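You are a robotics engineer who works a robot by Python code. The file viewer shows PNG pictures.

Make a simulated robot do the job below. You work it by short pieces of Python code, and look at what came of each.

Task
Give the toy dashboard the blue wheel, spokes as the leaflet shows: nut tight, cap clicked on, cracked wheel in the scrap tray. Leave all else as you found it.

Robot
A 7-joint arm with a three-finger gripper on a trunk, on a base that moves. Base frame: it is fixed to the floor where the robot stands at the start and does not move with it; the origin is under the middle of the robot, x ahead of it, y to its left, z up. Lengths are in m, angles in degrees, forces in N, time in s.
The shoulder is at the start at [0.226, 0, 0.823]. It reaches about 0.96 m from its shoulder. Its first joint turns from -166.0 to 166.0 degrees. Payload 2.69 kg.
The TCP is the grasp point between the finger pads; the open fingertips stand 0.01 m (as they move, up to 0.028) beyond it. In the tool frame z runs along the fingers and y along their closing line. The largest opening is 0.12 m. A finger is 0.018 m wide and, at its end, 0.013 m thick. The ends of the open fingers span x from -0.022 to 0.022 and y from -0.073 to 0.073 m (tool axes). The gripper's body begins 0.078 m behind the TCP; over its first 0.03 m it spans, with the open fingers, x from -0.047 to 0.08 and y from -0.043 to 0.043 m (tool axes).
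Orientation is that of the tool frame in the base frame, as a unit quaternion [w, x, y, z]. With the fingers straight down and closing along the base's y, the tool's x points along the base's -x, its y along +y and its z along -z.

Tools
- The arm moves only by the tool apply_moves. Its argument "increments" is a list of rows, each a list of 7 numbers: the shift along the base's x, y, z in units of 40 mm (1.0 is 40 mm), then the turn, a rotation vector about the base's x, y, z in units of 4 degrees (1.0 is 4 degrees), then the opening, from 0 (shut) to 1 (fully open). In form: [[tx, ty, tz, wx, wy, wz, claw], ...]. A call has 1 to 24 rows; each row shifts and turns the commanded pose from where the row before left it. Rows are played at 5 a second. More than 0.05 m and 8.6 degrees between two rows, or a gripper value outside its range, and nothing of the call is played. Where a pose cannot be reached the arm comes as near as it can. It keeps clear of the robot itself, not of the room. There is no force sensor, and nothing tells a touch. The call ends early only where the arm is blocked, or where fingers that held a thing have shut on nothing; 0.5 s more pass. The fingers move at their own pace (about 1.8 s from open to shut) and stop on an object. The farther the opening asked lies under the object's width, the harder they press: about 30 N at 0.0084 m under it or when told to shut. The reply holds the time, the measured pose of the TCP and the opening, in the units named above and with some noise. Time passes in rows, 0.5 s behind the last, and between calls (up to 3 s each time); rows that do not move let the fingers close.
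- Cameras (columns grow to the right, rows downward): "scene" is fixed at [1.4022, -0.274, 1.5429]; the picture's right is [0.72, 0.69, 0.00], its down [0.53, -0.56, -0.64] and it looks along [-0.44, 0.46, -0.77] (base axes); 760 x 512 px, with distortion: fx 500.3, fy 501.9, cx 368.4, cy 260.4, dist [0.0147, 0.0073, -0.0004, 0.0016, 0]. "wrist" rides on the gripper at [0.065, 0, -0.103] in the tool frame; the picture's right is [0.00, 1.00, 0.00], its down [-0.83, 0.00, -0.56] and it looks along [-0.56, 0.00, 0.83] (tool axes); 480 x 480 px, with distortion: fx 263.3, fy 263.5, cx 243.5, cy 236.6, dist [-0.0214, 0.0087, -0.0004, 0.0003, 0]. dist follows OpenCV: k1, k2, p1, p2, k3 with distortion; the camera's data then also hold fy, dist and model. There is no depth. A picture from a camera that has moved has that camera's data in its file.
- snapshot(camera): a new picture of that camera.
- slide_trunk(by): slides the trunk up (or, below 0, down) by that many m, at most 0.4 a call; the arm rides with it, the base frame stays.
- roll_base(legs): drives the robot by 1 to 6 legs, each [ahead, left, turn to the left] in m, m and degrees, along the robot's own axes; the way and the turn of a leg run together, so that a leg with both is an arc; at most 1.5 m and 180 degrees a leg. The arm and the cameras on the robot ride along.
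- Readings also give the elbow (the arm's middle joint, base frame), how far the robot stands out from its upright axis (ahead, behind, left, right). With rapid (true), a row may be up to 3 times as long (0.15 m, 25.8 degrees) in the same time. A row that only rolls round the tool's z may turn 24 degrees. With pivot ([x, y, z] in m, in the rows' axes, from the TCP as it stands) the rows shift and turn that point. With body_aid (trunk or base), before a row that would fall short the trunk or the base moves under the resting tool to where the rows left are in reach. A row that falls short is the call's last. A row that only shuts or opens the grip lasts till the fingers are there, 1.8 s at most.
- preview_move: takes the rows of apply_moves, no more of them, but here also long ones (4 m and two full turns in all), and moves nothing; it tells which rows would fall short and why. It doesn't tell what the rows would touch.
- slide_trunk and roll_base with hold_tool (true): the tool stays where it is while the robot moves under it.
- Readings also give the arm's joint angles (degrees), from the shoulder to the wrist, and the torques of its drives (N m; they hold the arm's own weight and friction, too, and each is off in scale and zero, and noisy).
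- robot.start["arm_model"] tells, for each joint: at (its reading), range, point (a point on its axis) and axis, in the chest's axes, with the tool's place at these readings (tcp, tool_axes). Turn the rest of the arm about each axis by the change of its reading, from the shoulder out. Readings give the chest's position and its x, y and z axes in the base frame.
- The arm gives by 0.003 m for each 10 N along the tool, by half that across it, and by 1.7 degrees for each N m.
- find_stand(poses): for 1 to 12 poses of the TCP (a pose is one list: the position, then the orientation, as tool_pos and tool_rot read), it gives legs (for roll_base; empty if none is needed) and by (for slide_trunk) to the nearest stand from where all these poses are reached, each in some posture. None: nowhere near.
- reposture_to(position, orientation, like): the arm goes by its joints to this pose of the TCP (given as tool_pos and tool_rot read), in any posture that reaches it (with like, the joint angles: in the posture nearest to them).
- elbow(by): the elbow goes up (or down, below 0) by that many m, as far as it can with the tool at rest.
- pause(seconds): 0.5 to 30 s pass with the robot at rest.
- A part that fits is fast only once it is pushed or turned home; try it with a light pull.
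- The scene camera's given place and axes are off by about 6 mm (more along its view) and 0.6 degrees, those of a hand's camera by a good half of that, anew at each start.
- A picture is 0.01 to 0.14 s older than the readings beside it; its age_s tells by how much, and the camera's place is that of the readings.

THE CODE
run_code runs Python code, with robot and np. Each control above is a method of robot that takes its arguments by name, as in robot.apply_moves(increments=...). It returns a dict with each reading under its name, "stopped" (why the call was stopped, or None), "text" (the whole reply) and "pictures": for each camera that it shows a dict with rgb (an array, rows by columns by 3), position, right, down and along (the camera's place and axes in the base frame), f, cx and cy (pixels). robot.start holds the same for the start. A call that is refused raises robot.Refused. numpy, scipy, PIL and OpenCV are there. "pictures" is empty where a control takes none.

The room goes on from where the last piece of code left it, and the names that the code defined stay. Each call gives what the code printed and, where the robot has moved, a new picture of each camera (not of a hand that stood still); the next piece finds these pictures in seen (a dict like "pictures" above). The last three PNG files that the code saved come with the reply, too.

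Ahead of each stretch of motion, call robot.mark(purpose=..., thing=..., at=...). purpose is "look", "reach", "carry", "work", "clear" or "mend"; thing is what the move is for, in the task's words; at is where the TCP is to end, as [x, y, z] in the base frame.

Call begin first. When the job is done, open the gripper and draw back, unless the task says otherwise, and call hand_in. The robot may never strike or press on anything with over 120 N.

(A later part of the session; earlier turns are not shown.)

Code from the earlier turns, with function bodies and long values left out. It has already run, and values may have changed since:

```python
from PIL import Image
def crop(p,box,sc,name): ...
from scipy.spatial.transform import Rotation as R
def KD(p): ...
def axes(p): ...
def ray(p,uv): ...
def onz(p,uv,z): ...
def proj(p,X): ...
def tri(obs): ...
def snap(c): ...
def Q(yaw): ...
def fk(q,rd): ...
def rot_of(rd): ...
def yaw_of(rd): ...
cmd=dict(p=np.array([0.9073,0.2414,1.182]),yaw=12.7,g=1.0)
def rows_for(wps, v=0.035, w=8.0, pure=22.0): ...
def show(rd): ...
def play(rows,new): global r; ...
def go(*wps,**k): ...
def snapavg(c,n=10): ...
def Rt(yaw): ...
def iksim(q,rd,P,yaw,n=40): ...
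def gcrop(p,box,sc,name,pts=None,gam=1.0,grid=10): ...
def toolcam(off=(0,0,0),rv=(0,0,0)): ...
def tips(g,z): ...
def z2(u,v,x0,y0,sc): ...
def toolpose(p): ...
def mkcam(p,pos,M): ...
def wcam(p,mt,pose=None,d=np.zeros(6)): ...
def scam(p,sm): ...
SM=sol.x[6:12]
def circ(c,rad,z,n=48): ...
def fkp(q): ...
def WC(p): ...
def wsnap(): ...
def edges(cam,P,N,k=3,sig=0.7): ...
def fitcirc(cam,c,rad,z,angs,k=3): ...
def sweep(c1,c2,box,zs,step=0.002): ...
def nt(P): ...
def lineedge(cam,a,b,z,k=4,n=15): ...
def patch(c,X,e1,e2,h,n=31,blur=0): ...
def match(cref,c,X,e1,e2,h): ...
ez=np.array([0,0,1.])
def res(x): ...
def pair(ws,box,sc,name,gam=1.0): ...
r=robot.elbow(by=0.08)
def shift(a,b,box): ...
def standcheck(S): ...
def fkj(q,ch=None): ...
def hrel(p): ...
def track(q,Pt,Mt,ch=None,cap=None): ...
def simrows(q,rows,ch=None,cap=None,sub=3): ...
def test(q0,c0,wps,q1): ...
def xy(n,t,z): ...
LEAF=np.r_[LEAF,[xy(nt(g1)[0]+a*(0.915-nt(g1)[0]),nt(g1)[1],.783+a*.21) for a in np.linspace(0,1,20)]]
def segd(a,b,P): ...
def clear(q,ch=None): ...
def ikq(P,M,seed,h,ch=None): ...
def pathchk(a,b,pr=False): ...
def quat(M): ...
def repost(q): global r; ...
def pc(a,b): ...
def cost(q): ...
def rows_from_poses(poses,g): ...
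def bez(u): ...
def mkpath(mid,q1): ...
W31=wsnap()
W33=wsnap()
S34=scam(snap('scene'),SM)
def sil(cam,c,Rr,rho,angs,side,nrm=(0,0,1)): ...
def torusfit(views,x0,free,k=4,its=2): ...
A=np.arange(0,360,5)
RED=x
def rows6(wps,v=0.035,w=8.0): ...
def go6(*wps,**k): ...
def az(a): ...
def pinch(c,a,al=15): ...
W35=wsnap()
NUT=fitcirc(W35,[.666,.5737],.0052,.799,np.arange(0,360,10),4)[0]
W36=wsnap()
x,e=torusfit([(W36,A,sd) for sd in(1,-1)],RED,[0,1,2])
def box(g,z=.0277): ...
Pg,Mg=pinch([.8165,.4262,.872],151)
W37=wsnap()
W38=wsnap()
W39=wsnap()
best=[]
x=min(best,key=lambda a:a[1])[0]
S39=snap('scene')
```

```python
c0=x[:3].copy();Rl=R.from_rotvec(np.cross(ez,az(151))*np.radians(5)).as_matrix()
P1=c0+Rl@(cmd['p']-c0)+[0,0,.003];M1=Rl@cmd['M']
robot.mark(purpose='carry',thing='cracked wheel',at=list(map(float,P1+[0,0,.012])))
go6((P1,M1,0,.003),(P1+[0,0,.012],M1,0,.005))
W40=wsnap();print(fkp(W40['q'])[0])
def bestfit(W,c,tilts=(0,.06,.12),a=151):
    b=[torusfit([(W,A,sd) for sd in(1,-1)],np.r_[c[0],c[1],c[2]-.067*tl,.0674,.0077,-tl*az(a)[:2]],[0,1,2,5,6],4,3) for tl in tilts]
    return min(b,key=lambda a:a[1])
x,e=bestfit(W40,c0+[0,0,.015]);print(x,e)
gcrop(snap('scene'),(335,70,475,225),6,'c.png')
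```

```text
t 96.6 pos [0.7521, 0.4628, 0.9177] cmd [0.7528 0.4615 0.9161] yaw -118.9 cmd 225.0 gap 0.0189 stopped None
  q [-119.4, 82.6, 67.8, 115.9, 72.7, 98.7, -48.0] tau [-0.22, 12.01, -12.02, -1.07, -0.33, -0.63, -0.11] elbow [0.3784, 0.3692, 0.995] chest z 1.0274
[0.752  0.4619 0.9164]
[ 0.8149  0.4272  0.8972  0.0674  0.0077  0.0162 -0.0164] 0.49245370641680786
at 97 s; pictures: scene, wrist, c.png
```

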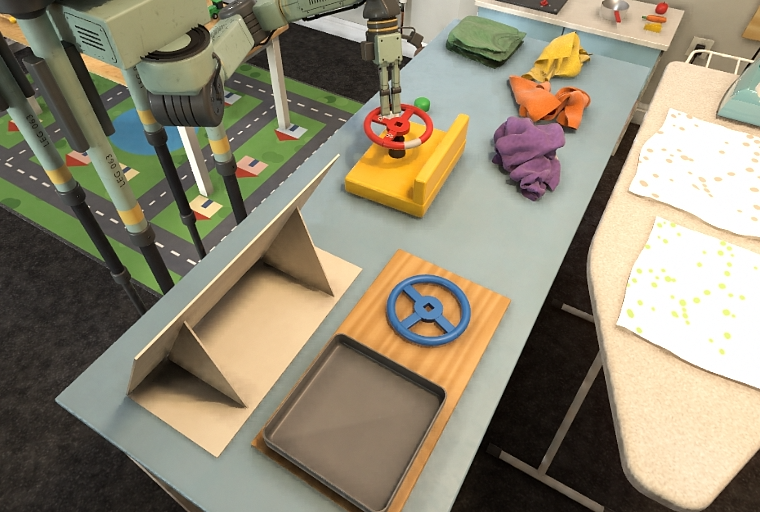

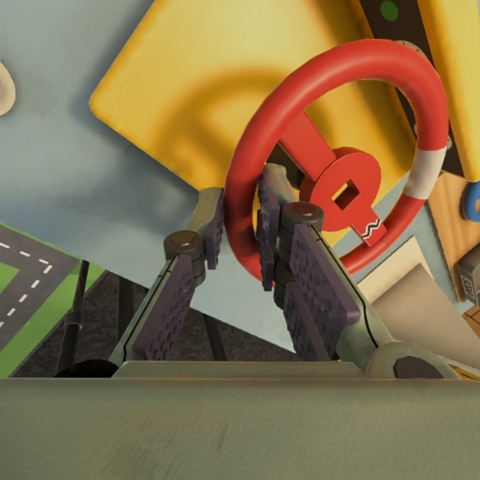

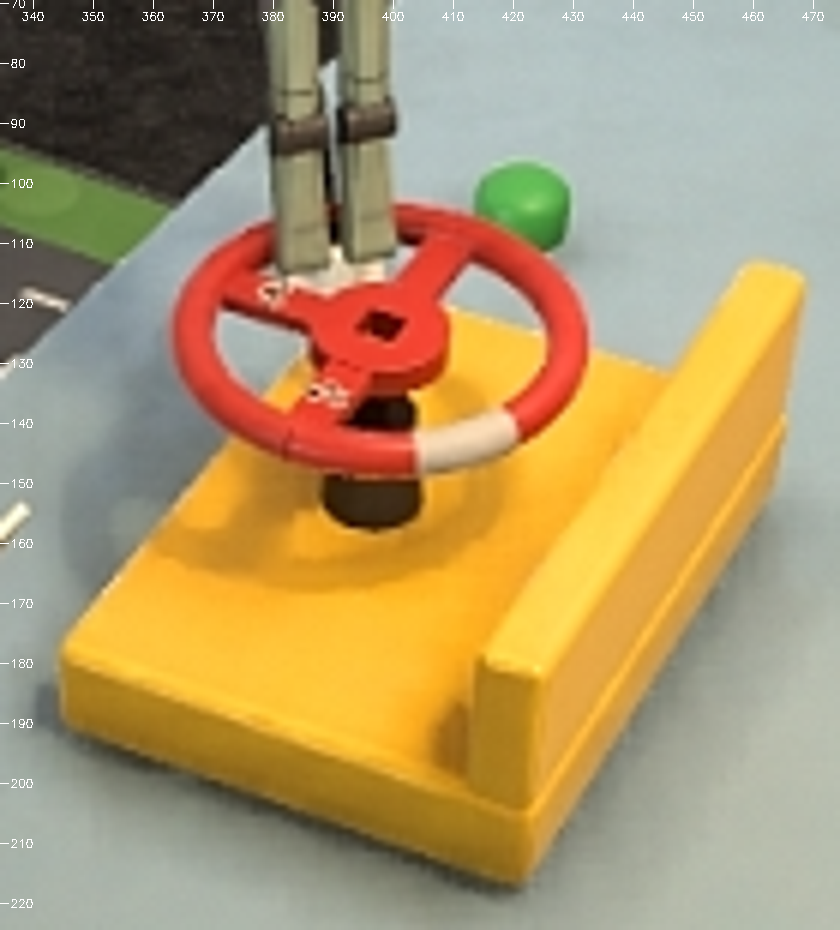

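```python
Pt,Mt=fkp(W40['q']);wc=Mt.T@(x[:3]-Pt);wn=Mt.T@np.array([x[5],x[6],1]);wn/=np.linalg.norm(wn);print(wc,wn)
def hold(c,a):
    M=R.from_euler('z',a-151,degrees=True).as_matrix()@M1;return np.array(c)-M@wc,M
DASH=np.array([xy(n,t,.886) for n in np.linspace(.81,1.03,12) for t in np.linspace(.1,.39,15)])
def report(q0,rows,wheel=None,every=3):
    qs=simrows(q0,rows,cap=.056,sub=1)
    for i in list(range(every-1,len(qs)-1,every))+[len(qs)-1]:
        q=qs[i];p,M,_,_=fkj(q);cd=min(segd(p[1],p[3],DASH),segd(p[3],p[4],DASH),segd(p[4],p[5],DASH))-.055
        w='' if wheel is None else round(float(np.linalg.norm(LEAF-(p[-1]+M@wheel),axis=1).min()-.075),3)
        print(i,q.round(),'elb',nt(p[3]).round(3),'leaf',clear(q).round(3),'dash %.3f'%cd,w)
wps=[(*hold([.816,.4265,.93],151),0),(*hold(xy(1.09,.11,.95),118),0,.04),(*hold(xy(1.14,-.08,.92),100),0,.04),(*hold(xy(1.14,-.316,.865),97),0,.04)]
rows,new=rows6(wps);report(r['joint angles'],rows,wc)
def setelbow(q,h):
    q=np.array(q,float);p0,M0,_,_=fkj(q)
    for it in range(60):
        p,M,J,ax=fkj(q);n=np.linalg.svd(J)[2][-1];dh=sum(np.cross(ax[i],p[3]-p[i])[2]*n[i] for i in range(3))
        q=track(q+np.degrees(n*np.clip((h-hrel(p))/dh,-.05,.05)),p0[-1],M0)
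    return q
qe=setelbow(r['joint angles'],.04);print(hrel(fkj(r['joint angles'])[0]),qe);report(qe,rows,wc)
```

```text
[-0.0001  0.061   0.0425] [-0.0055  0.3615 -0.9324]
2 [-107.   88.   66.  110.   69.   99.  -47.] elb [0.522 0.305 1.029] leaf [0.244 0.362 0.293 0.318] dash 0.194 0.192
5 [-89.  91.  68.  98.  69.  99. -40.] elb [0.635 0.31  1.049] leaf [0.244 0.322 0.251 0.276] dash 0.162 0.167
8 [-73.  93.  70.  88.  69. 100. -33.] elb [0.73  0.285 1.061] leaf [0.235 0.282 0.221 0.246] dash 0.136 0.154
11 [-63.  93.  72.  88.  70.  97. -33.] elb [0.791 0.254 1.058] leaf [0.218 0.22  0.173 0.198] dash 0.118 0.141
14 [-52.  93.  75.  87.  71.  94. -36.] elb [0.845 0.212 1.055] leaf [0.19  0.163 0.153 0.178] dash 0.109 0.122
17 [-42.  92.  77.  89.  74.  89. -44.] elb [0.884 0.169 1.049] leaf [0.157 0.108 0.149 0.177] dash 0.102 0.126
20 [-31.  92.  80.  86.  76.  84. -50.] elb [0.922 0.107 1.044] leaf [0.105 0.066 0.152 0.185] dash 0.101 0.175
-0.0880897559193714 [-125.3031  104.4916   81.8422  115.8944   58.0147   78.0558  -38.5986]
2 [-113.  108.   79.  110.   54.   81.  -37.] elb [0.494 0.278 1.142] leaf [0.244 0.362 0.293 0.318] dash 0.233 0.192
5 [-93. 108.  82.  98.  54.  84. -32.] elb [0.61  0.293 1.144] leaf [0.244 0.323 0.251 0.276] dash 0.223 0.167
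8 [-77. 108.  85.  88.  55.  87. -26.] elb [0.709 0.276 1.14 ] leaf [0.243 0.286 0.221 0.246] dash 0.197 0.154
11 [-65. 107.  86.  88.  56.  85. -27.] elb [0.772 0.248 1.134] leaf [0.233 0.225 0.173 0.198] dash 0.177 0.141
14 [-54. 106.  88.  87.  57.  82. -30.] elb [0.829 0.209 1.128] leaf [0.209 0.171 0.153 0.178] dash 0.160 0.122
17 [-44. 106.  91.  89.  59.  77. -38.] elb [0.87  0.166 1.124] leaf [0.178 0.118 0.149 0.177] dash 0.151 0.126
20 [-32. 105.  94.  86.  61.  72. -45.] elb [0.912 0.104 1.116] leaf [0.123 0.079 0.152 0.185] dash 0.149 0.175
at 97 s; pictures: none, as the robot has not moved
```

```python
robot.mark(purpose='carry',thing='cracked wheel',at=list(map(float,wps[-1][0])))
go6(*wps[:3])
W41=wsnap();S41=scam(snap('scene'),SM)
rows,new=rows6(wps[3:]);qe=simrows(r['joint angles'],rows,cap=.056)[-1];print(clear(r['joint angles']),clear(qe))
if clear(qe).min()>.05 and r['joint angles'][2]>60:
    play(rows,new);print(clear(r['joint angles']))
    W42=wsnap();Pt,Mt=fkp(W42['q']);x,e=bestfit(W42,Pt+Mt@wc,(0,.06,.12),97);print(x,e,nt(x[:3]))
gcrop(S41,(375,115,425,165),18,'a.png')
Image.fromarray(W41['rgb']).resize((960,960),Image.BICUBIC).save('b.png')
```

```text
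t 99.9 pos [1.1188, 0.2448, 0.9392] cmd [1.1176 0.2413 0.9391] yaw -170.0 cmd 225.0 gap 0.0189 stopped None
  q [-54.7, 95.3, 76.1, 84.7, 68.4, 94.4, -31.3] tau [-0.2, 14.68, -13.35, -0.63, -0.4, -0.61, -0.12] elbow [0.7635, 0.3994, 1.0686] chest z 1.0274
[0.2009 0.1867 0.1642 0.1892] [0.1094 0.0682 0.1529 0.1859]
t 101.8 pos [1.1719, 0.0123, 0.8855] cmd [1.1728 0.0116 0.8841] yaw -172.7 cmd 225.0 gap 0.0189 stopped None
  q [-31.4, 93.5, 82.2, 86.3, 74.3, 82.6, -49.8] tau [-0.96, 15.13, -13.79, -0.72, -0.26, -0.75, -0.09] elbow [0.8774, 0.3058, 1.0553] chest z 1.0269
[0.1093 0.0673 0.1512 0.1844]
[ 1.1801 -0.0588  0.8661  0.0674  0.0077 -0.0092 -0.0253] 0.39085013048101575 [ 1.1389 -0.3148  0.8661]
at 102 s; pictures: scene, wrist, a.png, b.png
```

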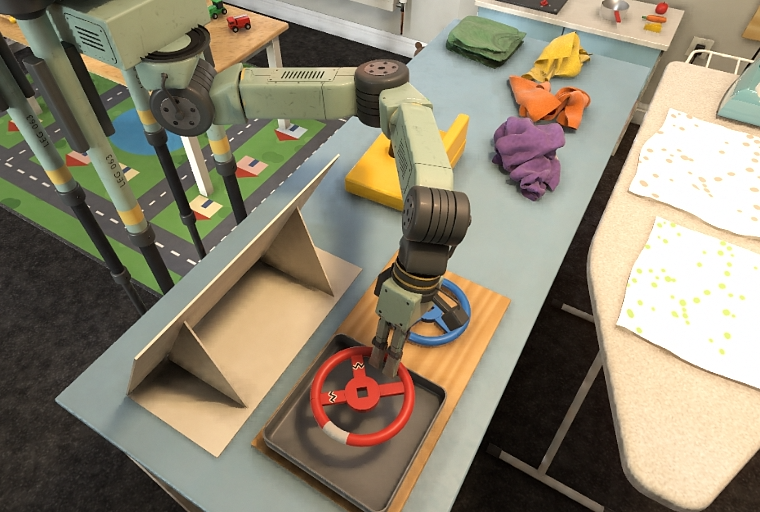

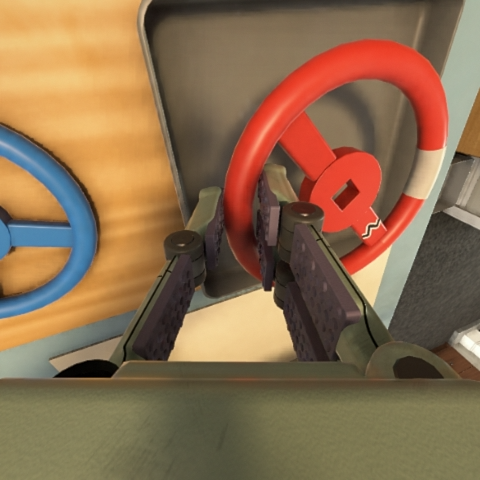

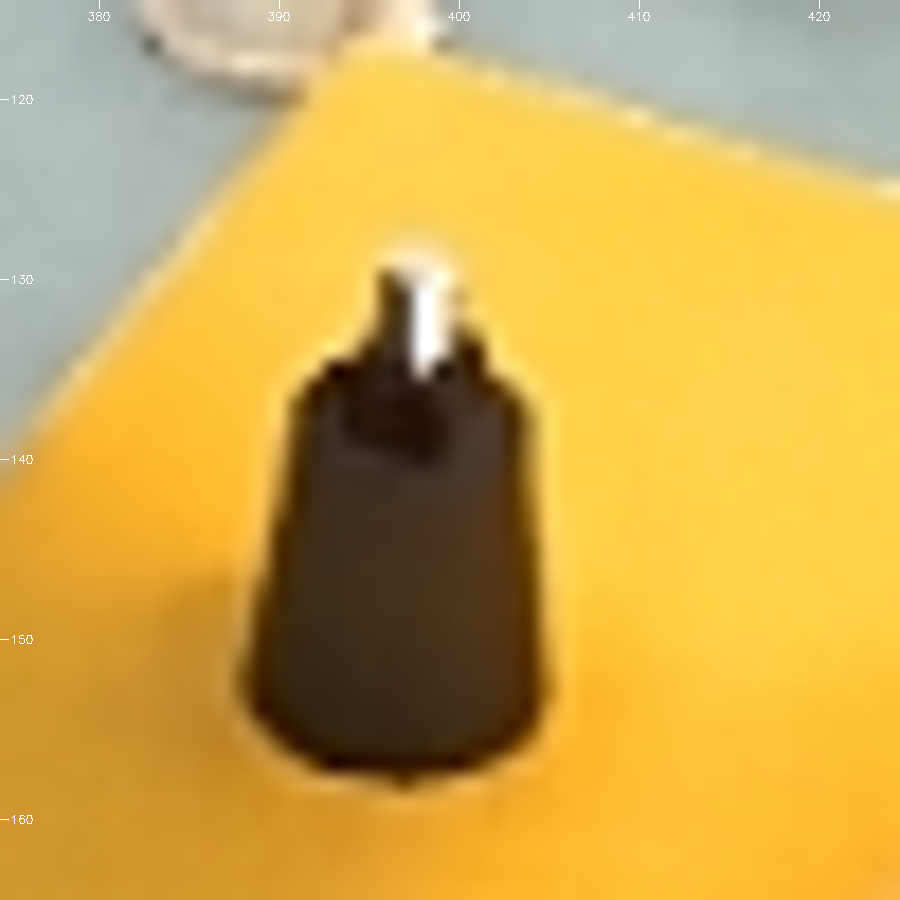

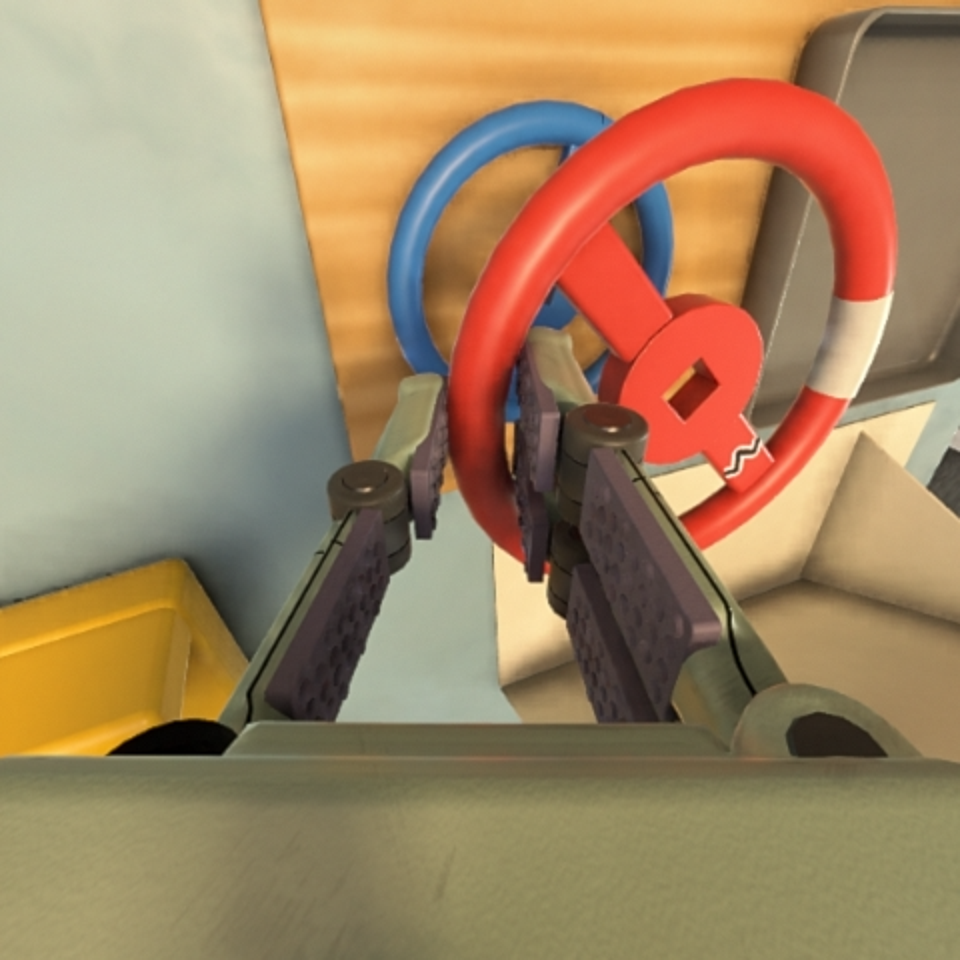

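```python
BL,e=torusfit([(W41,np.arange(5,150,5),1),(W41,np.arange(20,150,5),-1),(W42,np.arange(200,350,5),1),(W42,np.arange(200,340,5),-1)],[1.129,.165,.793,.0674,.0077,0,0],[0,1,2],5,3);print(BL,e)
for z in(.80,.805,.81):
    print(z,'W42 left wall',nt([onz(W42,uv,z) for uv in[(141,25),(177,190)]]),'W41',nt([onz(W41,uv,z) for uv in[(427,20),(380,190),(460,5)]]))
def rect(n0,n1,t0,t1,z):
    u=np.linspace(0,1,25);return np.array([xy(n0+(n1-n0)*a,t,z) for a in u for t in(t0,t1)]+[xy(n,t0+(t1-t0)*a,z) for a in u for n in(n0,n1)])
P=rect(1.032,1.242,-.216,-.426,.808)
gcrop(W42,(0,0,480,380),2,'a.png',proj(W42,P),grid=50)
gcrop(W41,(300,0,480,240),4,'b.png',proj(W41,P))
```

```text
[1.129  0.1627 0.7921 0.0674 0.0077 0.     0.    ] 0.5431884769025207
0.8 W42 left wall [[ 1.2294 -0.2259  0.8   ]
 [ 1.1349 -0.2237  0.8   ]] W41 [[ 1.2318 -0.2436  0.8   ]
 [ 1.0589 -0.2452  0.8   ]
 [ 1.2426 -0.2797  0.8   ]]
0.805 W42 left wall [[ 1.229  -0.2256  0.805 ]
 [ 1.1371 -0.2235  0.805 ]] W41 [[ 1.2314 -0.238   0.805 ]
 [ 1.0621 -0.2395  0.805 ]
 [ 1.242  -0.2732  0.805 ]]
0.81 W42 left wall [[ 1.2286 -0.2253  0.81  ]
 [ 1.1393 -0.2232  0.81  ]] W41 [[ 1.2309 -0.2323  0.81  ]
 [ 1.0653 -0.2338  0.81  ]
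 [ 1.2413 -0.2668  0.81  ]]
at 102 s; pictures: a.png, b.png
```

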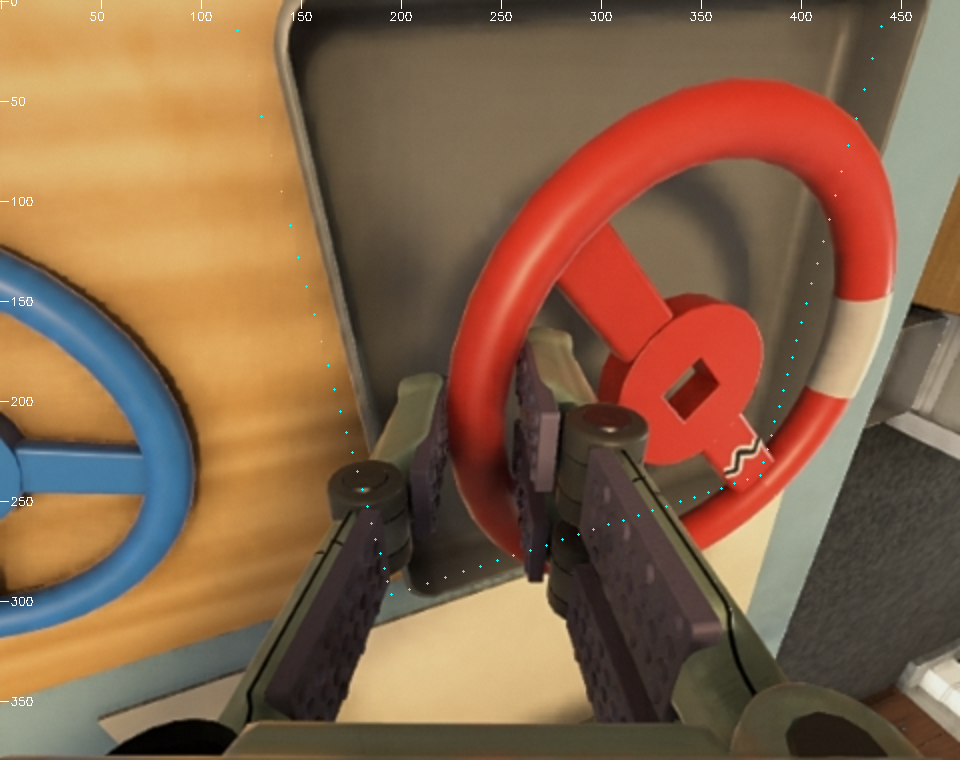

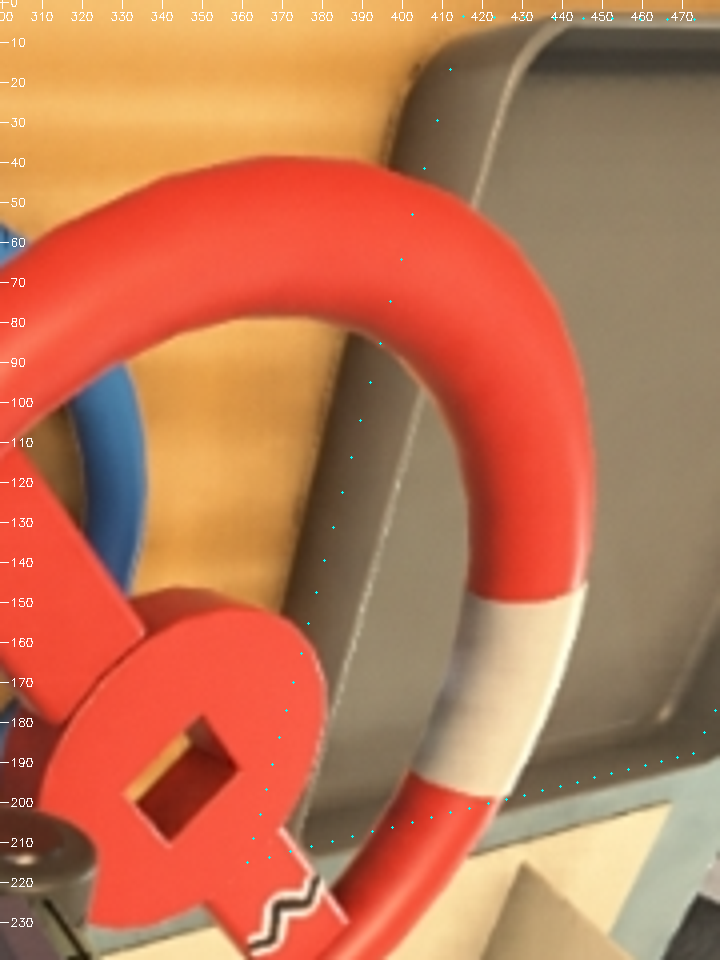

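```python
print(nt([onz(W42,uv,.817) for uv in[(463,2),(449,60)]]),nt([onz(W42,uv,.787) for uv in[(413,30),(398,125)]]))
Ml=R.from_rotvec(np.cross(ez,az(102))*np.radians(-2.3)).as_matrix()@hold([0,0,0],102)[1]
ct=xy(1.139,-.340,.7985);Pl=ct-Ml@wc
wp=[(Pl+[0,0,.035],Ml,0,.025),(Pl+[0,0,.007],Ml,0,.015),(Pl,Ml,0,.004)]
rows,new=rows6(wp);qe=simrows(r['joint angles'],rows,cap=.056)[-1];print(clear(qe))
robot.mark(purpose='carry',thing='cracked wheel',at=list(map(float,Pl)))
if clear(qe).min()>.045:
    play(rows,new);W43=wsnap();Pt,Mt=fkp(W43['q']);print(Pt);x,e=bestfit(W43,Pt+Mt@wc+[0,0,.004],(0.03,.06),102);print(x,e,nt(x[:3]))
gcrop(snap('scene'),(250,300,470,512),4,'a.png')
```

```text
[[ 1.2286 -0.4329  0.817 ]
 [ 1.1964 -0.4369  0.817 ]] [[ 1.2166 -0.4278  0.787 ]
 [ 1.1454 -0.4362  0.787 ]]
[0.0945 0.0496 0.1389 0.1864]
t 103.1 pos [1.1712, -0.0118, 0.8234] cmd [ 1.171  -0.0139  0.8205] yaw -168.1 cmd 225.0 gap 0.0189 stopped None
  q [-29.5, 90.7, 87.8, 89.1, 79.9, 76.5, -57.8] tau [0.22, 13.52, -9.55, -0.88, 0.07, 0.06, -0.16] elbow [0.8845, 0.2965, 1.0314] chest z 1.0271
[ 1.1705 -0.0129  0.8241]
[ 1.1849 -0.0827  0.803   0.0674  0.0077  0.0041 -0.0499] 0.3829972330716189 [ 1.1384 -0.3392  0.803 ]
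at 103 s; pictures: scene, wrist, a.png
```

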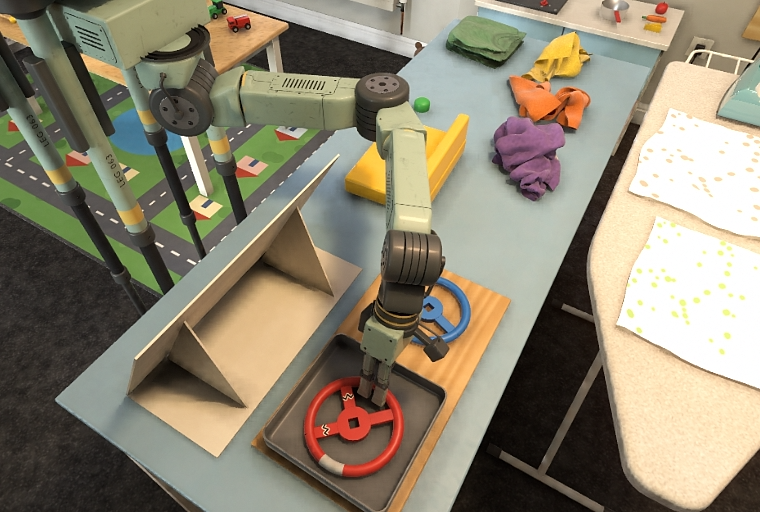

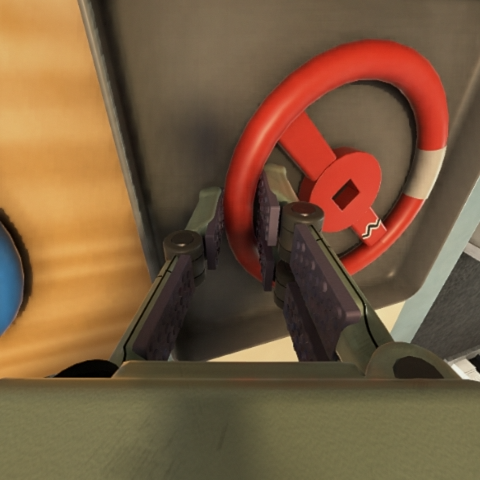

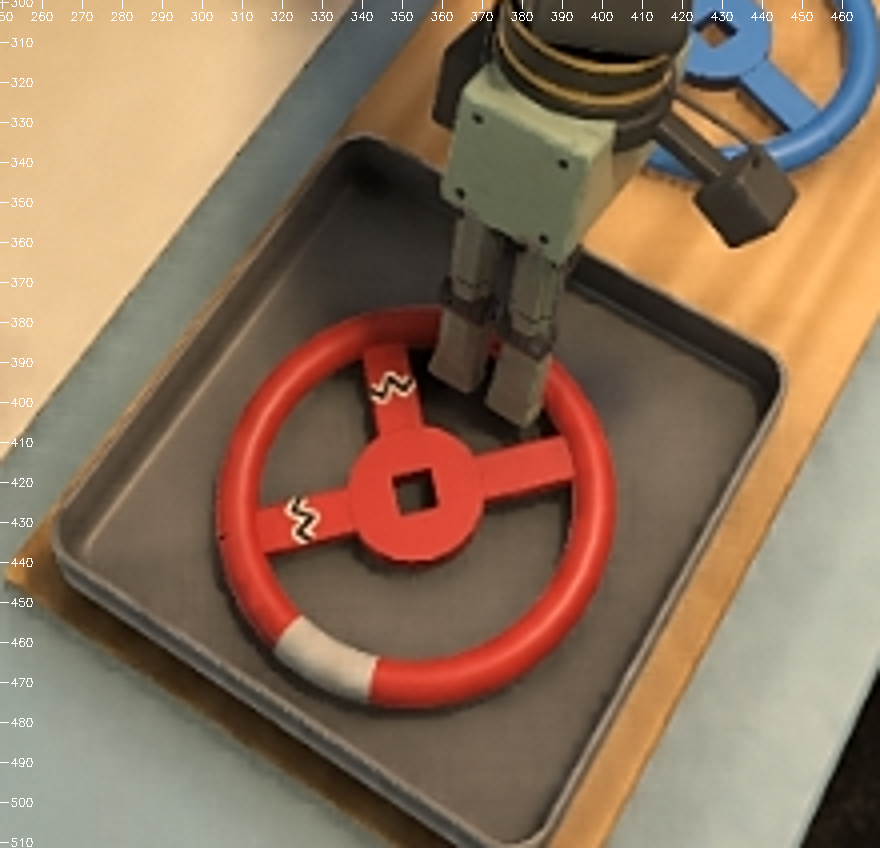

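```python
def spoke(cam,c,a,z,r0=.031,r1=.055,hw=.009,k=4):
    out=[]
    for it in range(2):
        d=az(a);n=np.cross(ez,d);out=[]
        for sd in(1,-1):
            P=np.array([[c[0],c[1],z]])+np.linspace(r0,r1,12)[:,None]*d+sd*hw*n
            uv,_=edges(cam,P,np.tile(sd*n,(12,1)),k);X=np.array([onz(cam,u,z) for u in uv])-[c[0],c[1],z];out.append(np.c_[X@d,X@n])
        m=(out[0]+out[1])/2;a0=a;a=a+np.degrees(np.arctan2(np.median(m[:,1]),m[:,0].mean()))
    return round(a,2),round(a0+np.degrees(np.polyfit(m[:,0],m[:,1],1)[0]),2),round(float(np.median(out[0][:,1]-out[1][:,1])),4)
sa=spoke(W42,BL,268,.795,k=6);print(sa)
xs=torusfit([(S34,A,sd) for sd in(1,-1)],[1.131,.167,.793,.0674,.0077,0,0],[0,1],3)[0];print(xs,[spoke(S34,xs,a,.795,k=2) for a in(268,358,178)])
robot.mark(purpose='clear',thing='cracked wheel',at=list(map(float,Pl-.06*Ml[:,2])))
go6((Pl+[0,0,.0035],None,0),(None,None,.225))
stem=sa[0];Pb=np.r_[BL[:2],0]+.0247*az(stem)
robot.mark(purpose='reach',thing='blue wheel',at=[float(Pb[0]),float(Pb[1]),.806])
go6((Pl+[0,0,.0035]-.02*Ml[:,2],None,.225),(Pl+[0,0,.01]-.055*Ml[:,2],None,.3),(Pb+[0,0,.865],Rt(stem-90),.96))
W44=wsnap();print(fkp(W44['q'])[0],clear(r['joint angles']))
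BL2,e=torusfit([(W44,A,sd) for sd in(1,-1)],BL,[0,1,2],5,3);print(BL2,e,[spoke(W44,BL2,stem+a,BL2[2]+.002) for a in(0,90,-90)])
gcrop(W44,(60,30,380,300),3,'a.png')
```

```text
(np.float64(260.8), np.float64(262.57), 0.017)
[1.1306 0.1666 0.793  0.0674 0.0077 0.     0.    ] [(np.float64(262.1), np.float64(262.6), 0.0171), (np.float64(352.73), np.float64(352.19), 0.017), (np.float64(172.15), np.float64(173.24), 0.017)]
t 103.8 pos [1.171, -0.0129, 0.8238] cmd [ 1.171  -0.0139  0.824 ] yaw -168.2 cmd 225.0 gap 0.0267 stopped None
  q [-29.2, 90.9, 87.8, 88.7, 79.6, 77.0, -57.8] tau [-0.11, 14.82, -11.54, -1.31, 0.1, -0.32, -0.14] elbow [0.8837, 0.2988, 1.0313] chest z 1.0269
t 106.0 pos [1.1274, 0.1416, 0.8633] cmd [1.125  0.1383 0.865 ] yaw 170.6 cmd 225.0 gap 0.1151 stopped None
  q [-41.4, 99.4, 88.3, 94.3, 80.2, 91.0, -31.1] tau [0.32, 14.6, -12.27, -2.59, -0.03, 0.03, -0.12] elbow [0.8303, 0.3473, 1.0859] chest z 1.0269
[1.125  0.1414 0.8639] [0.1604 0.0815 0.1301 0.1714]
[1.1284 0.1631 0.7949 0.0674 0.0077 0.     0.    ] 0.33509287260419496 [(np.float64(262.3), np.float64(262.16), 0.0169), (np.float64(352.6), np.float64(352.44), 0.0179), (np.float64(172.12), np.float64(171.01), 0.0176)]
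at 106 s; pictures: scene, wrist, a.png
```

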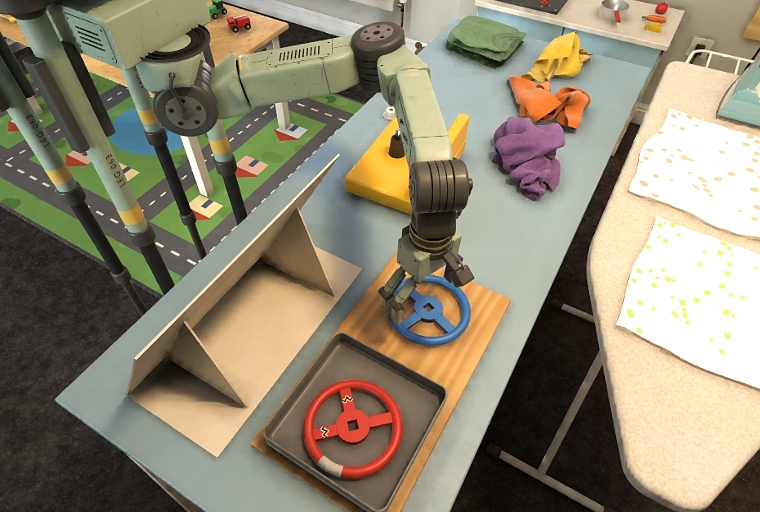

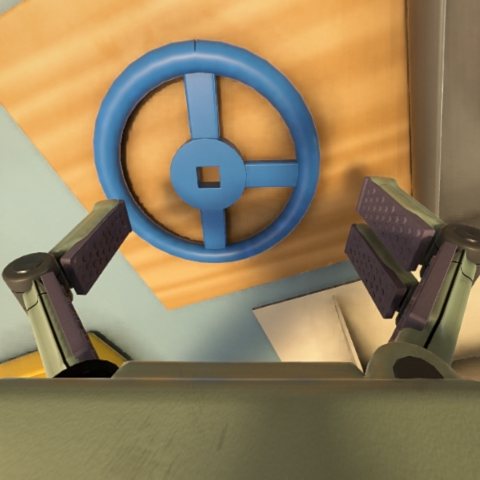

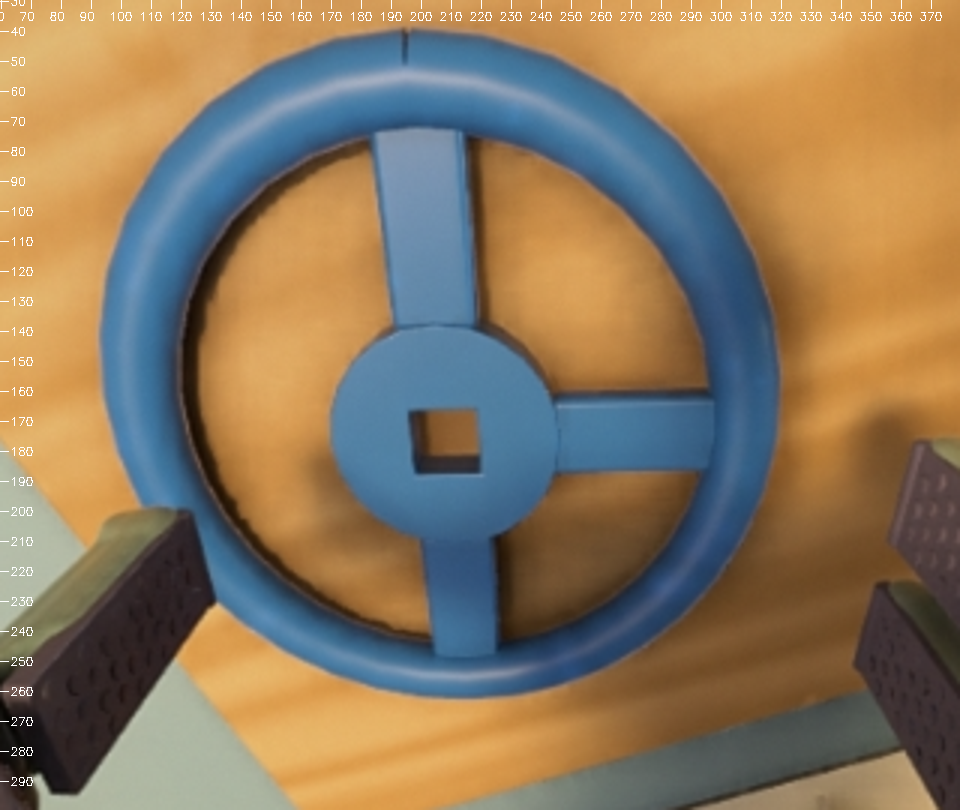

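```python
stem=262.3;Pb=np.r_[BL2[:2],0]+.0247*az(stem);Mb=Rt(stem-90)
robot.mark(purpose='reach',thing='blue wheel',at=[float(Pb[0]),float(Pb[1]),.807])
go6((Pb+[0,-.0005,.825],Mb,.94,.02),(Pb+[0,-.0005,.807],Mb,.93,.007))
W45=wsnap();Pt,Mt=fkp(W45['q']);print(Pt,clear(r['joint angles']))
BL3,e=torusfit([(W45,A,sd) for sd in(1,-1)],BL2,[0,1,2],5,3);print(BL3,e,'in tool',Mt.T@(BL3[:3]-Pt))
gcrop(snap('scene'),(360,250,500,370),7,'a.png')
```

```text
t 107.7 pos [1.1251, 0.1393, 0.8068] cmd [1.1251 0.1382 0.807 ] yaw 172.2 cmd 225.0 gap 0.1118 stopped None
  q [-41.3, 94.7, 92.2, 95.7, 85.3, 87.4, -33.6] tau [-0.23, 14.56, -12.81, -1.27, 0.15, -0.24, -0.11] elbow [0.8318, 0.3541, 1.0546] chest z 1.0292
[1.124  0.1392 0.8064] [0.153  0.0708 0.1288 0.155 ]
[1.128  0.1633 0.7939 0.0674 0.0077 0.     0.    ] 0.5116128197794048 in tool [ 0.0007 -0.0245  0.0125]
at 108 s; pictures: scene, wrist, a.png
```

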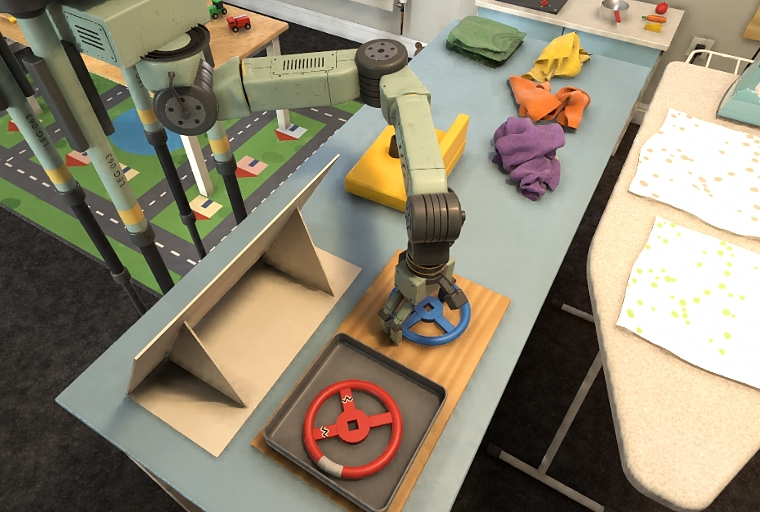

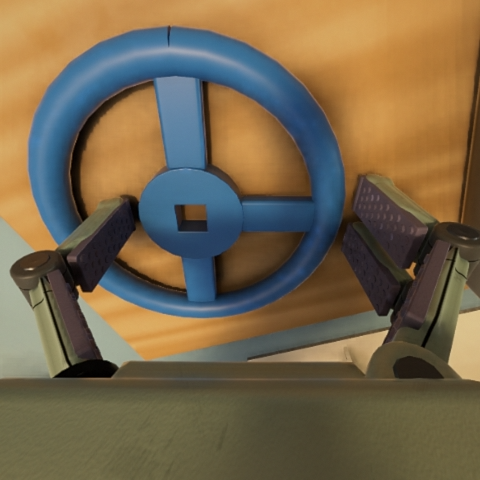

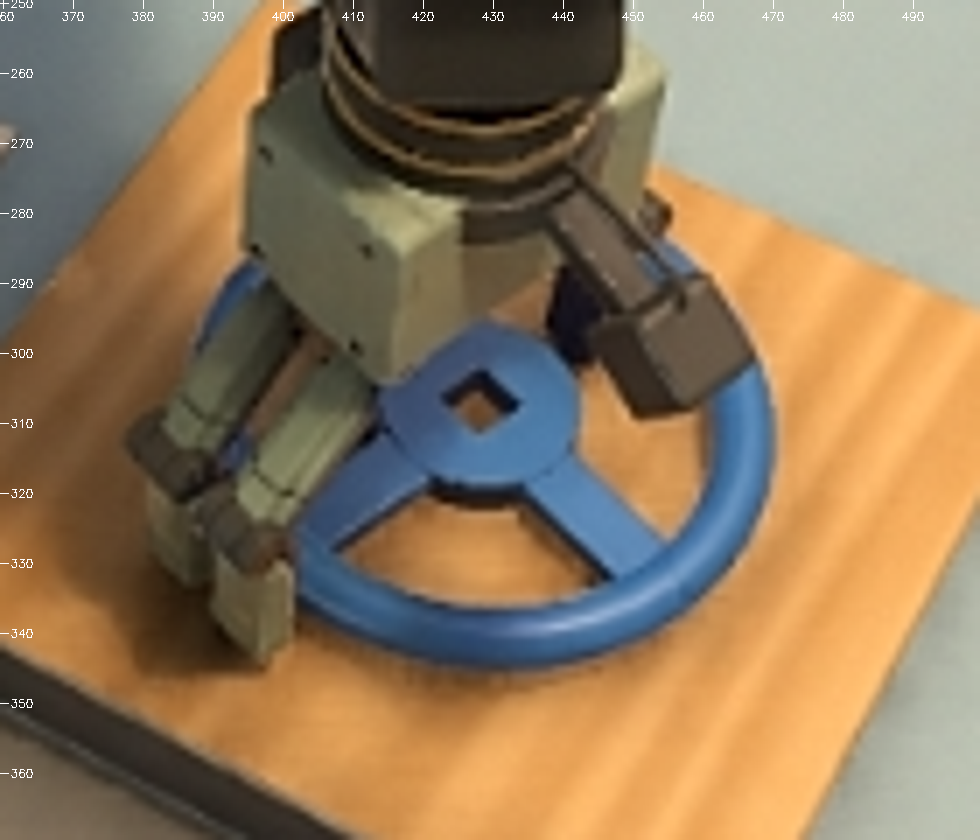

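```python
go6((None,None,.70))
W46=wsnap();Pt,Mt=fkp(W46['q']);x,e=torusfit([(W46,A,sd) for sd in(1,-1)],BL3,[0,1,2,5,6],5,3);print(x,e,'in tool',Mt.T@(x[:3]-Pt))
if r['finger_gap']>.095:
    robot.mark(purpose='carry',thing='blue wheel',at=[.793,.419,.886])
    go6((Pb+[0,-.0005,.817],Mb,.70,.006),(Pb+[0,.005,.85],Mb,.70,.02))
    W47=wsnap();Pt,Mt=fkp(W47['q']);x,e=torusfit([(W47,A,sd) for sd in(1,-1)],np.r_[Pt+Mt@[0,-.0247,.0125],BL3[3:]],[0,1,2,5,6],5,3);print(x,e,'in tool',Mt.T@(x[:3]-Pt))
    pair([W46,W47],(125,150,265,275),5,'a.png')
print([spoke(W,[.8165,.426],a,.874) for W,a in((W31,196),(W33,106),(W33,286),(W36,106),(W37,106),(W38,106))])
```

```text
t 108.4 pos [1.1254, 0.1396, 0.8072] cmd [1.1251 0.1382 0.807 ] yaw 172.2 cmd 225.0 gap 0.1018 stopped None
  q [-41.3, 94.7, 92.2, 95.7, 85.3, 87.4, -33.6] tau [0.52, 14.21, -12.38, -1.38, 0.0, -0.06, -0.14] elbow [0.8318, 0.3541, 1.0546] chest z 1.0292
[ 1.1288  0.163   0.7938  0.0674  0.0077 -0.0048 -0.0001] 0.45804438736286734 in tool [ 0.0015 -0.0242  0.0126]
t 109.6 pos [1.1246, 0.146, 0.8514] cmd [1.1251 0.1437 0.85  ] yaw 172.2 cmd 225.0 gap 0.1018 stopped None
  q [-41.9, 97.8, 88.9, 95.0, 81.8, 90.4, -32.6] tau [0.13, 14.96, -13.33, -1.89, -0.03, -0.03, -0.09] elbow [0.8286, 0.3511, 1.0781] chest z 1.0291
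[ 1.1284  0.1681  0.8362  0.0674  0.0077 -0.0024  0.0002] 0.1984415167541368 in tool [ 0.0016 -0.0245  0.0128]
[(np.float64(196.79), np.float64(195.12), 0.0169), (np.float64(104.81), np.float64(108.5), 0.0194), (np.float64(286.26), np.float64(288.13), 0.0181), (np.float64(107.3), np.float64(105.78), 0.0183), (np.float64(107.3), np.float64(104.81), 0.0184), (np.float64(106.84), np.float64(104.72), 0.0185)]
at 110 s; pictures: scene, wrist, a.png
```

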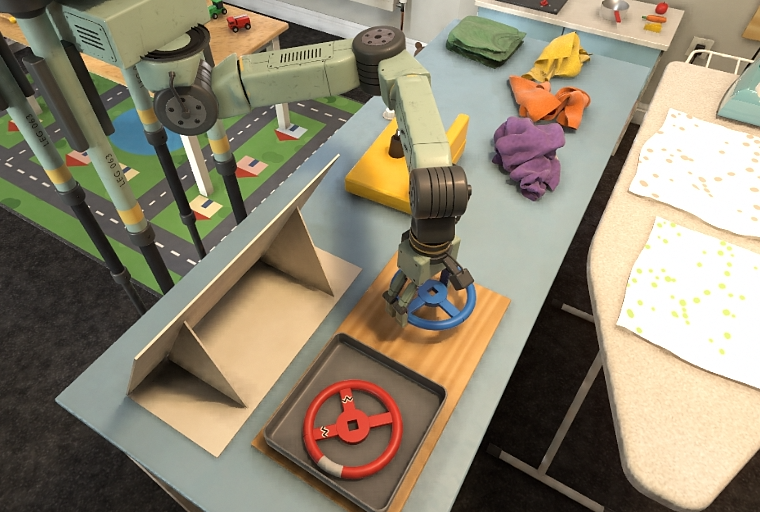

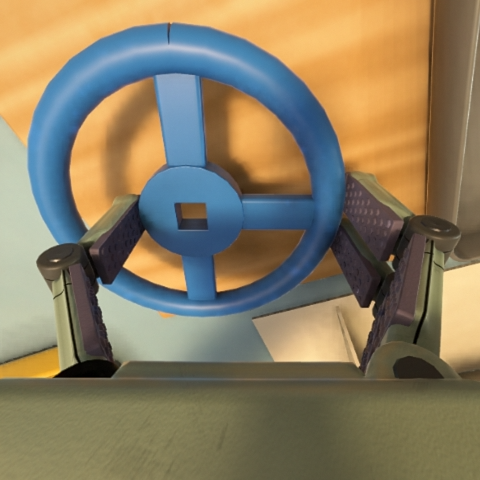

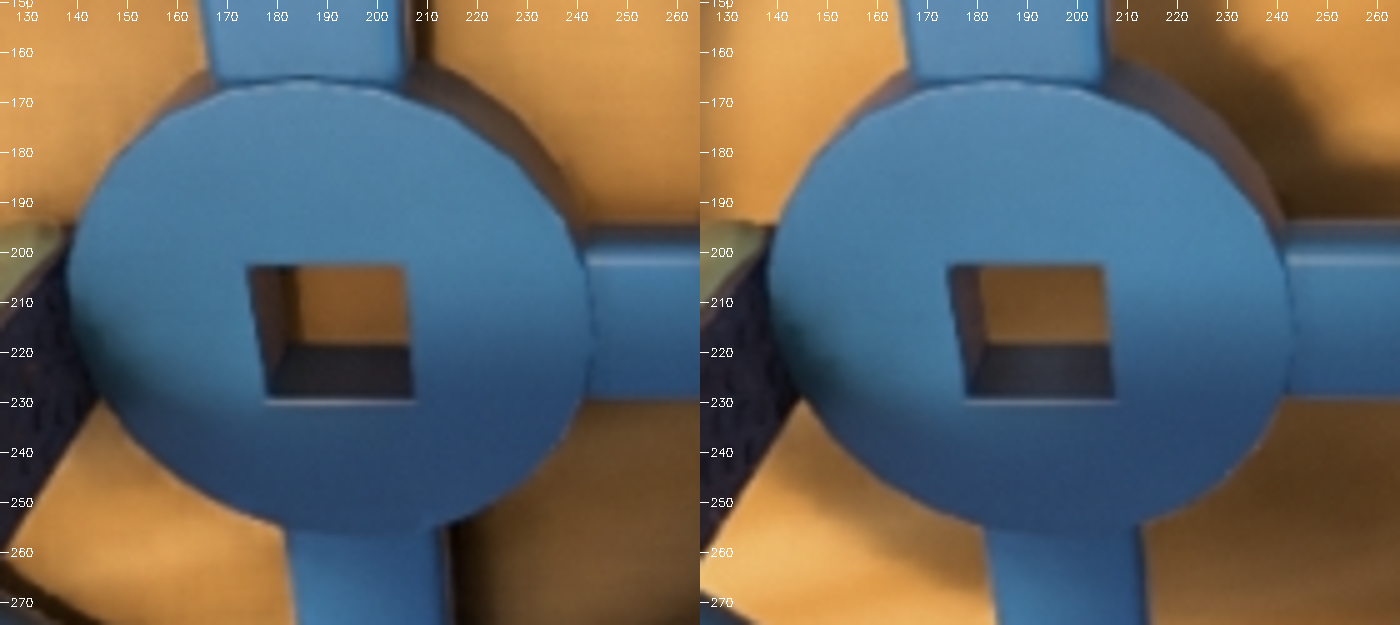

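```python
bc=np.array([.0016,-.0245,.0127]);Pt,Mt=fkp(W47['q']);xc=Pt+Mt@bc
sp=[spoke(W47,xc,stem+a,xc[2]+.002) for a in(0,90,-90)];print(sp)
Md=Rt(106.5);COL=np.array([.8165,.426,0])
Ph=COL+.03*az(16.5)+[0,0,.922]-Md@bc
wp=[([1.10,.20,.915],Rt(157),.70),([1.03,.30,.945],Rt(135),.70),(Ph,Md,.70)]
rows,new=rows6(wp);report(r['joint angles'],rows,bc,2)
robot.mark(purpose='carry',thing='blue wheel',at=list(map(float,COL+[0,0,.873]-Md@bc)))
if min(clear(q).min() for q in simrows(r['joint angles'],rows,cap=.056,sub=1))>.05:
    play(rows,new);W48=wsnap();print(fkp(W48['q'])[0])
    def sq(c,h,z,a): return np.array([np.r_[c[:2],z]+h*(u*az(a+k*90)+az(a+k*90+90)) for k in range(4) for u in np.linspace(-1,1,7)])
    uv=proj(W48,COL+[0,0,.875])[0].astype(int);bx=(uv[0]-35,uv[1]-35,uv[0]+35,uv[1]+35)
    gcrop(W48,bx,13,'a.png',proj(W48,np.r_[circ(COL,.004,.886,16),sq(COL,.007,.875,16.5)]),.6)
```

```text
[(np.float64(262.21), np.float64(266.4), 0.0168), (np.float64(352.45), np.float64(352.41), 0.0173), (np.float64(172.71), np.float64(172.25), 0.0179)]
1 [-47. 100.  85.  96.  79.  94. -19.] elb [0.862 0.187 1.095] leaf [0.183 0.103 0.121 0.153] dash 0.135 0.131
3 [-54. 101.  81.  98.  77.  97.  -4.] elb [0.831 0.215 1.104] leaf [0.205 0.129 0.112 0.138] dash 0.146 0.153
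5 [-62. 101.  78. 100.  77. 100.  12.] elb [0.792 0.245 1.104] leaf [0.223 0.156 0.116 0.141] dash 0.154 0.152
7 [-70. 100.  75. 104.  76. 102.  25.] elb [0.746 0.272 1.098] leaf [0.235 0.177 0.128 0.134] dash 0.164 0.156
9 [-80.  98.  73. 110.  76. 103.  35.] elb [0.693 0.294 1.086] leaf [0.242 0.192 0.148 0.122] dash 0.171 0.165
11 [-88.  95.  71. 114.  77. 105.  48.] elb [0.639 0.307 1.073] leaf [0.244 0.22  0.182 0.138] dash 0.176 0.184
13 [-97.  93.  69. 116.  78. 107.  61.] elb [0.586 0.311 1.058] leaf [0.244 0.258 0.225 0.176] dash 0.182 0.212
14 [-101.   92.   69.  116.   79.  108.   69.] elb [0.56  0.31  1.051] leaf [0.244 0.28  0.249 0.2  ] dash 0.186 0.229
t 113.1 pos [0.8209, 0.4313, 0.936] cmd [0.8213 0.4291 0.9347] yaw 106.4 cmd 225.0 gap 0.1018 stopped None
  q [-104.1, 101.3, 74.4, 116.3, 72.9, 98.8, 71.1] tau [-0.03, 11.85, -11.66, -3.34, 0.13, 0.07, -0.12] elbow [0.4651, 0.4106, 1.1047] chest z 1.0278
[0.8192 0.4304 0.9362]
at 113 s; pictures: scene, wrist, a.png
```

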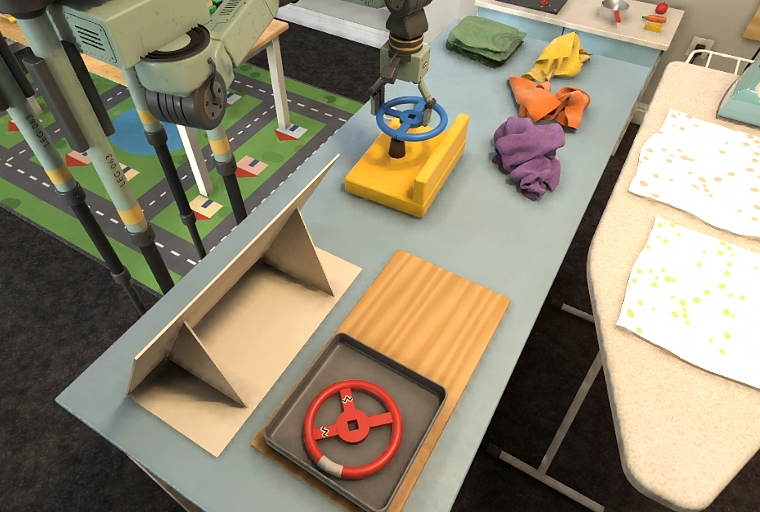

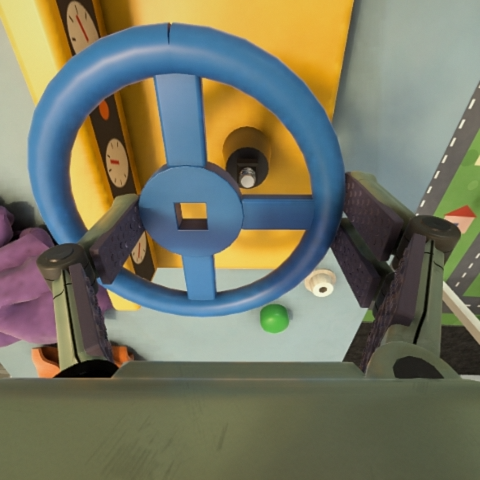

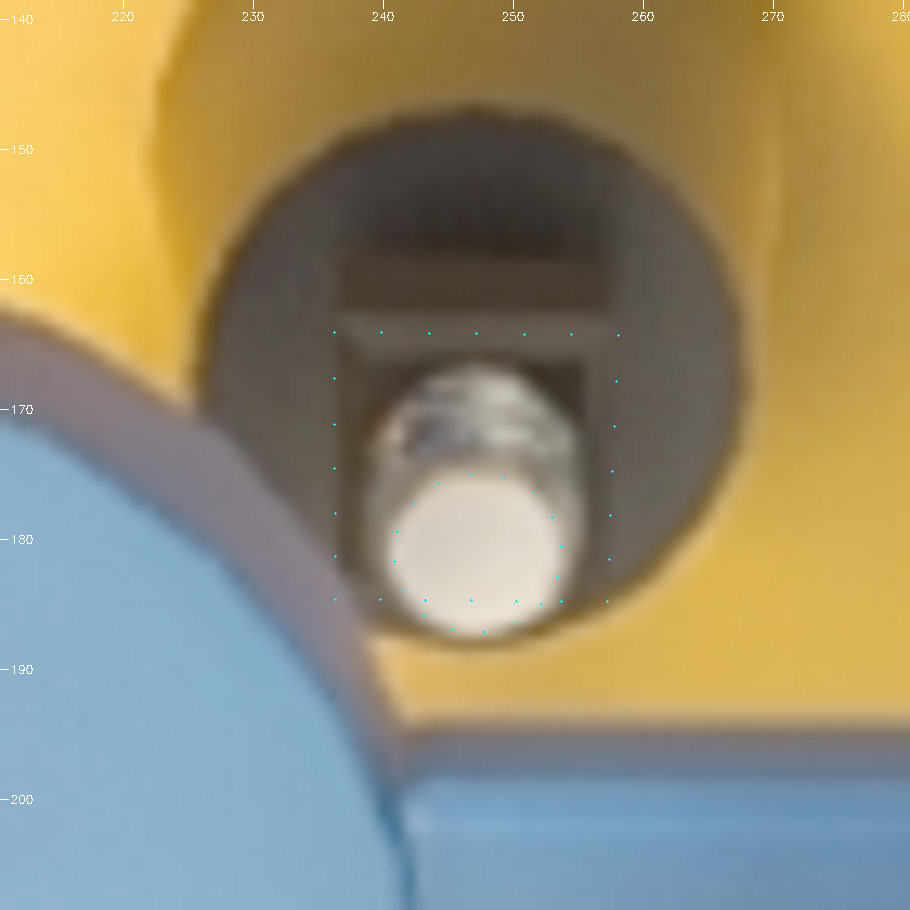

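```python
print(fitcirc(W48,COL,.004,.886,np.arange(0,360,10),2)[0],fitcirc(W48,COL,.015,.866,np.arange(140,390,8),2)[0])
def wheelpos():
    Pt,Mt=fkp(r['joint angles']);return Pt+Mt@bc
go6((COL+[0,0,.905]-Md@bc,Md,.70,.018),(COL+[0,0,.897]-Md@bc,Md,.70,.004))
d=COL-wheelpos();print(d);d[2]=0
go6((cmd['p']+.8*d+[0,0,-.002],Md,.70),(cmd['p']+.8*d+[0,0,-.013],Md,.70,.004))
W49=wsnap();print(wheelpos())
wp_=wheelpos()
gcrop(W49,(160,185,225,245),14,'a.png',proj(W49,np.r_[circ(COL,.004,.886,16),sq(wp_,.0072,wp_[2]+.004,16.5)]),.7)
```

```text
[0.8165 0.426  0.0041] [0.8168 0.425  0.0145]
t 114.4 pos [0.7927, 0.4201, 0.9104] cmd [0.7926 0.4206 0.9097] yaw 106.4 cmd 225.0 gap 0.1018 stopped None
  q [-109.1, 98.8, 75.6, 122.2, 74.9, 97.4, 71.1] tau [-0.02, 10.62, -11.32, -2.74, 0.19, -0.1, -0.13] elbow [0.4373, 0.4035, 1.0922] chest z 1.0278
[ 0.0013  0.0002 -0.8979]
t 115.6 pos [0.794, 0.4218, 0.8973] cmd [0.7936 0.4208 0.8967] yaw 106.4 cmd 225.0 gap 0.1018 stopped None
  q [-109.0, 97.9, 77.2, 122.8, 76.5, 96.4, 70.8] tau [-0.39, 10.8, -11.69, -2.41, 0.13, -0.16, -0.09] elbow [0.4346, 0.4044, 1.0848] chest z 1.0278
[0.8167 0.4258 0.8845]
at 116 s; pictures: scene, wrist, a.png
```

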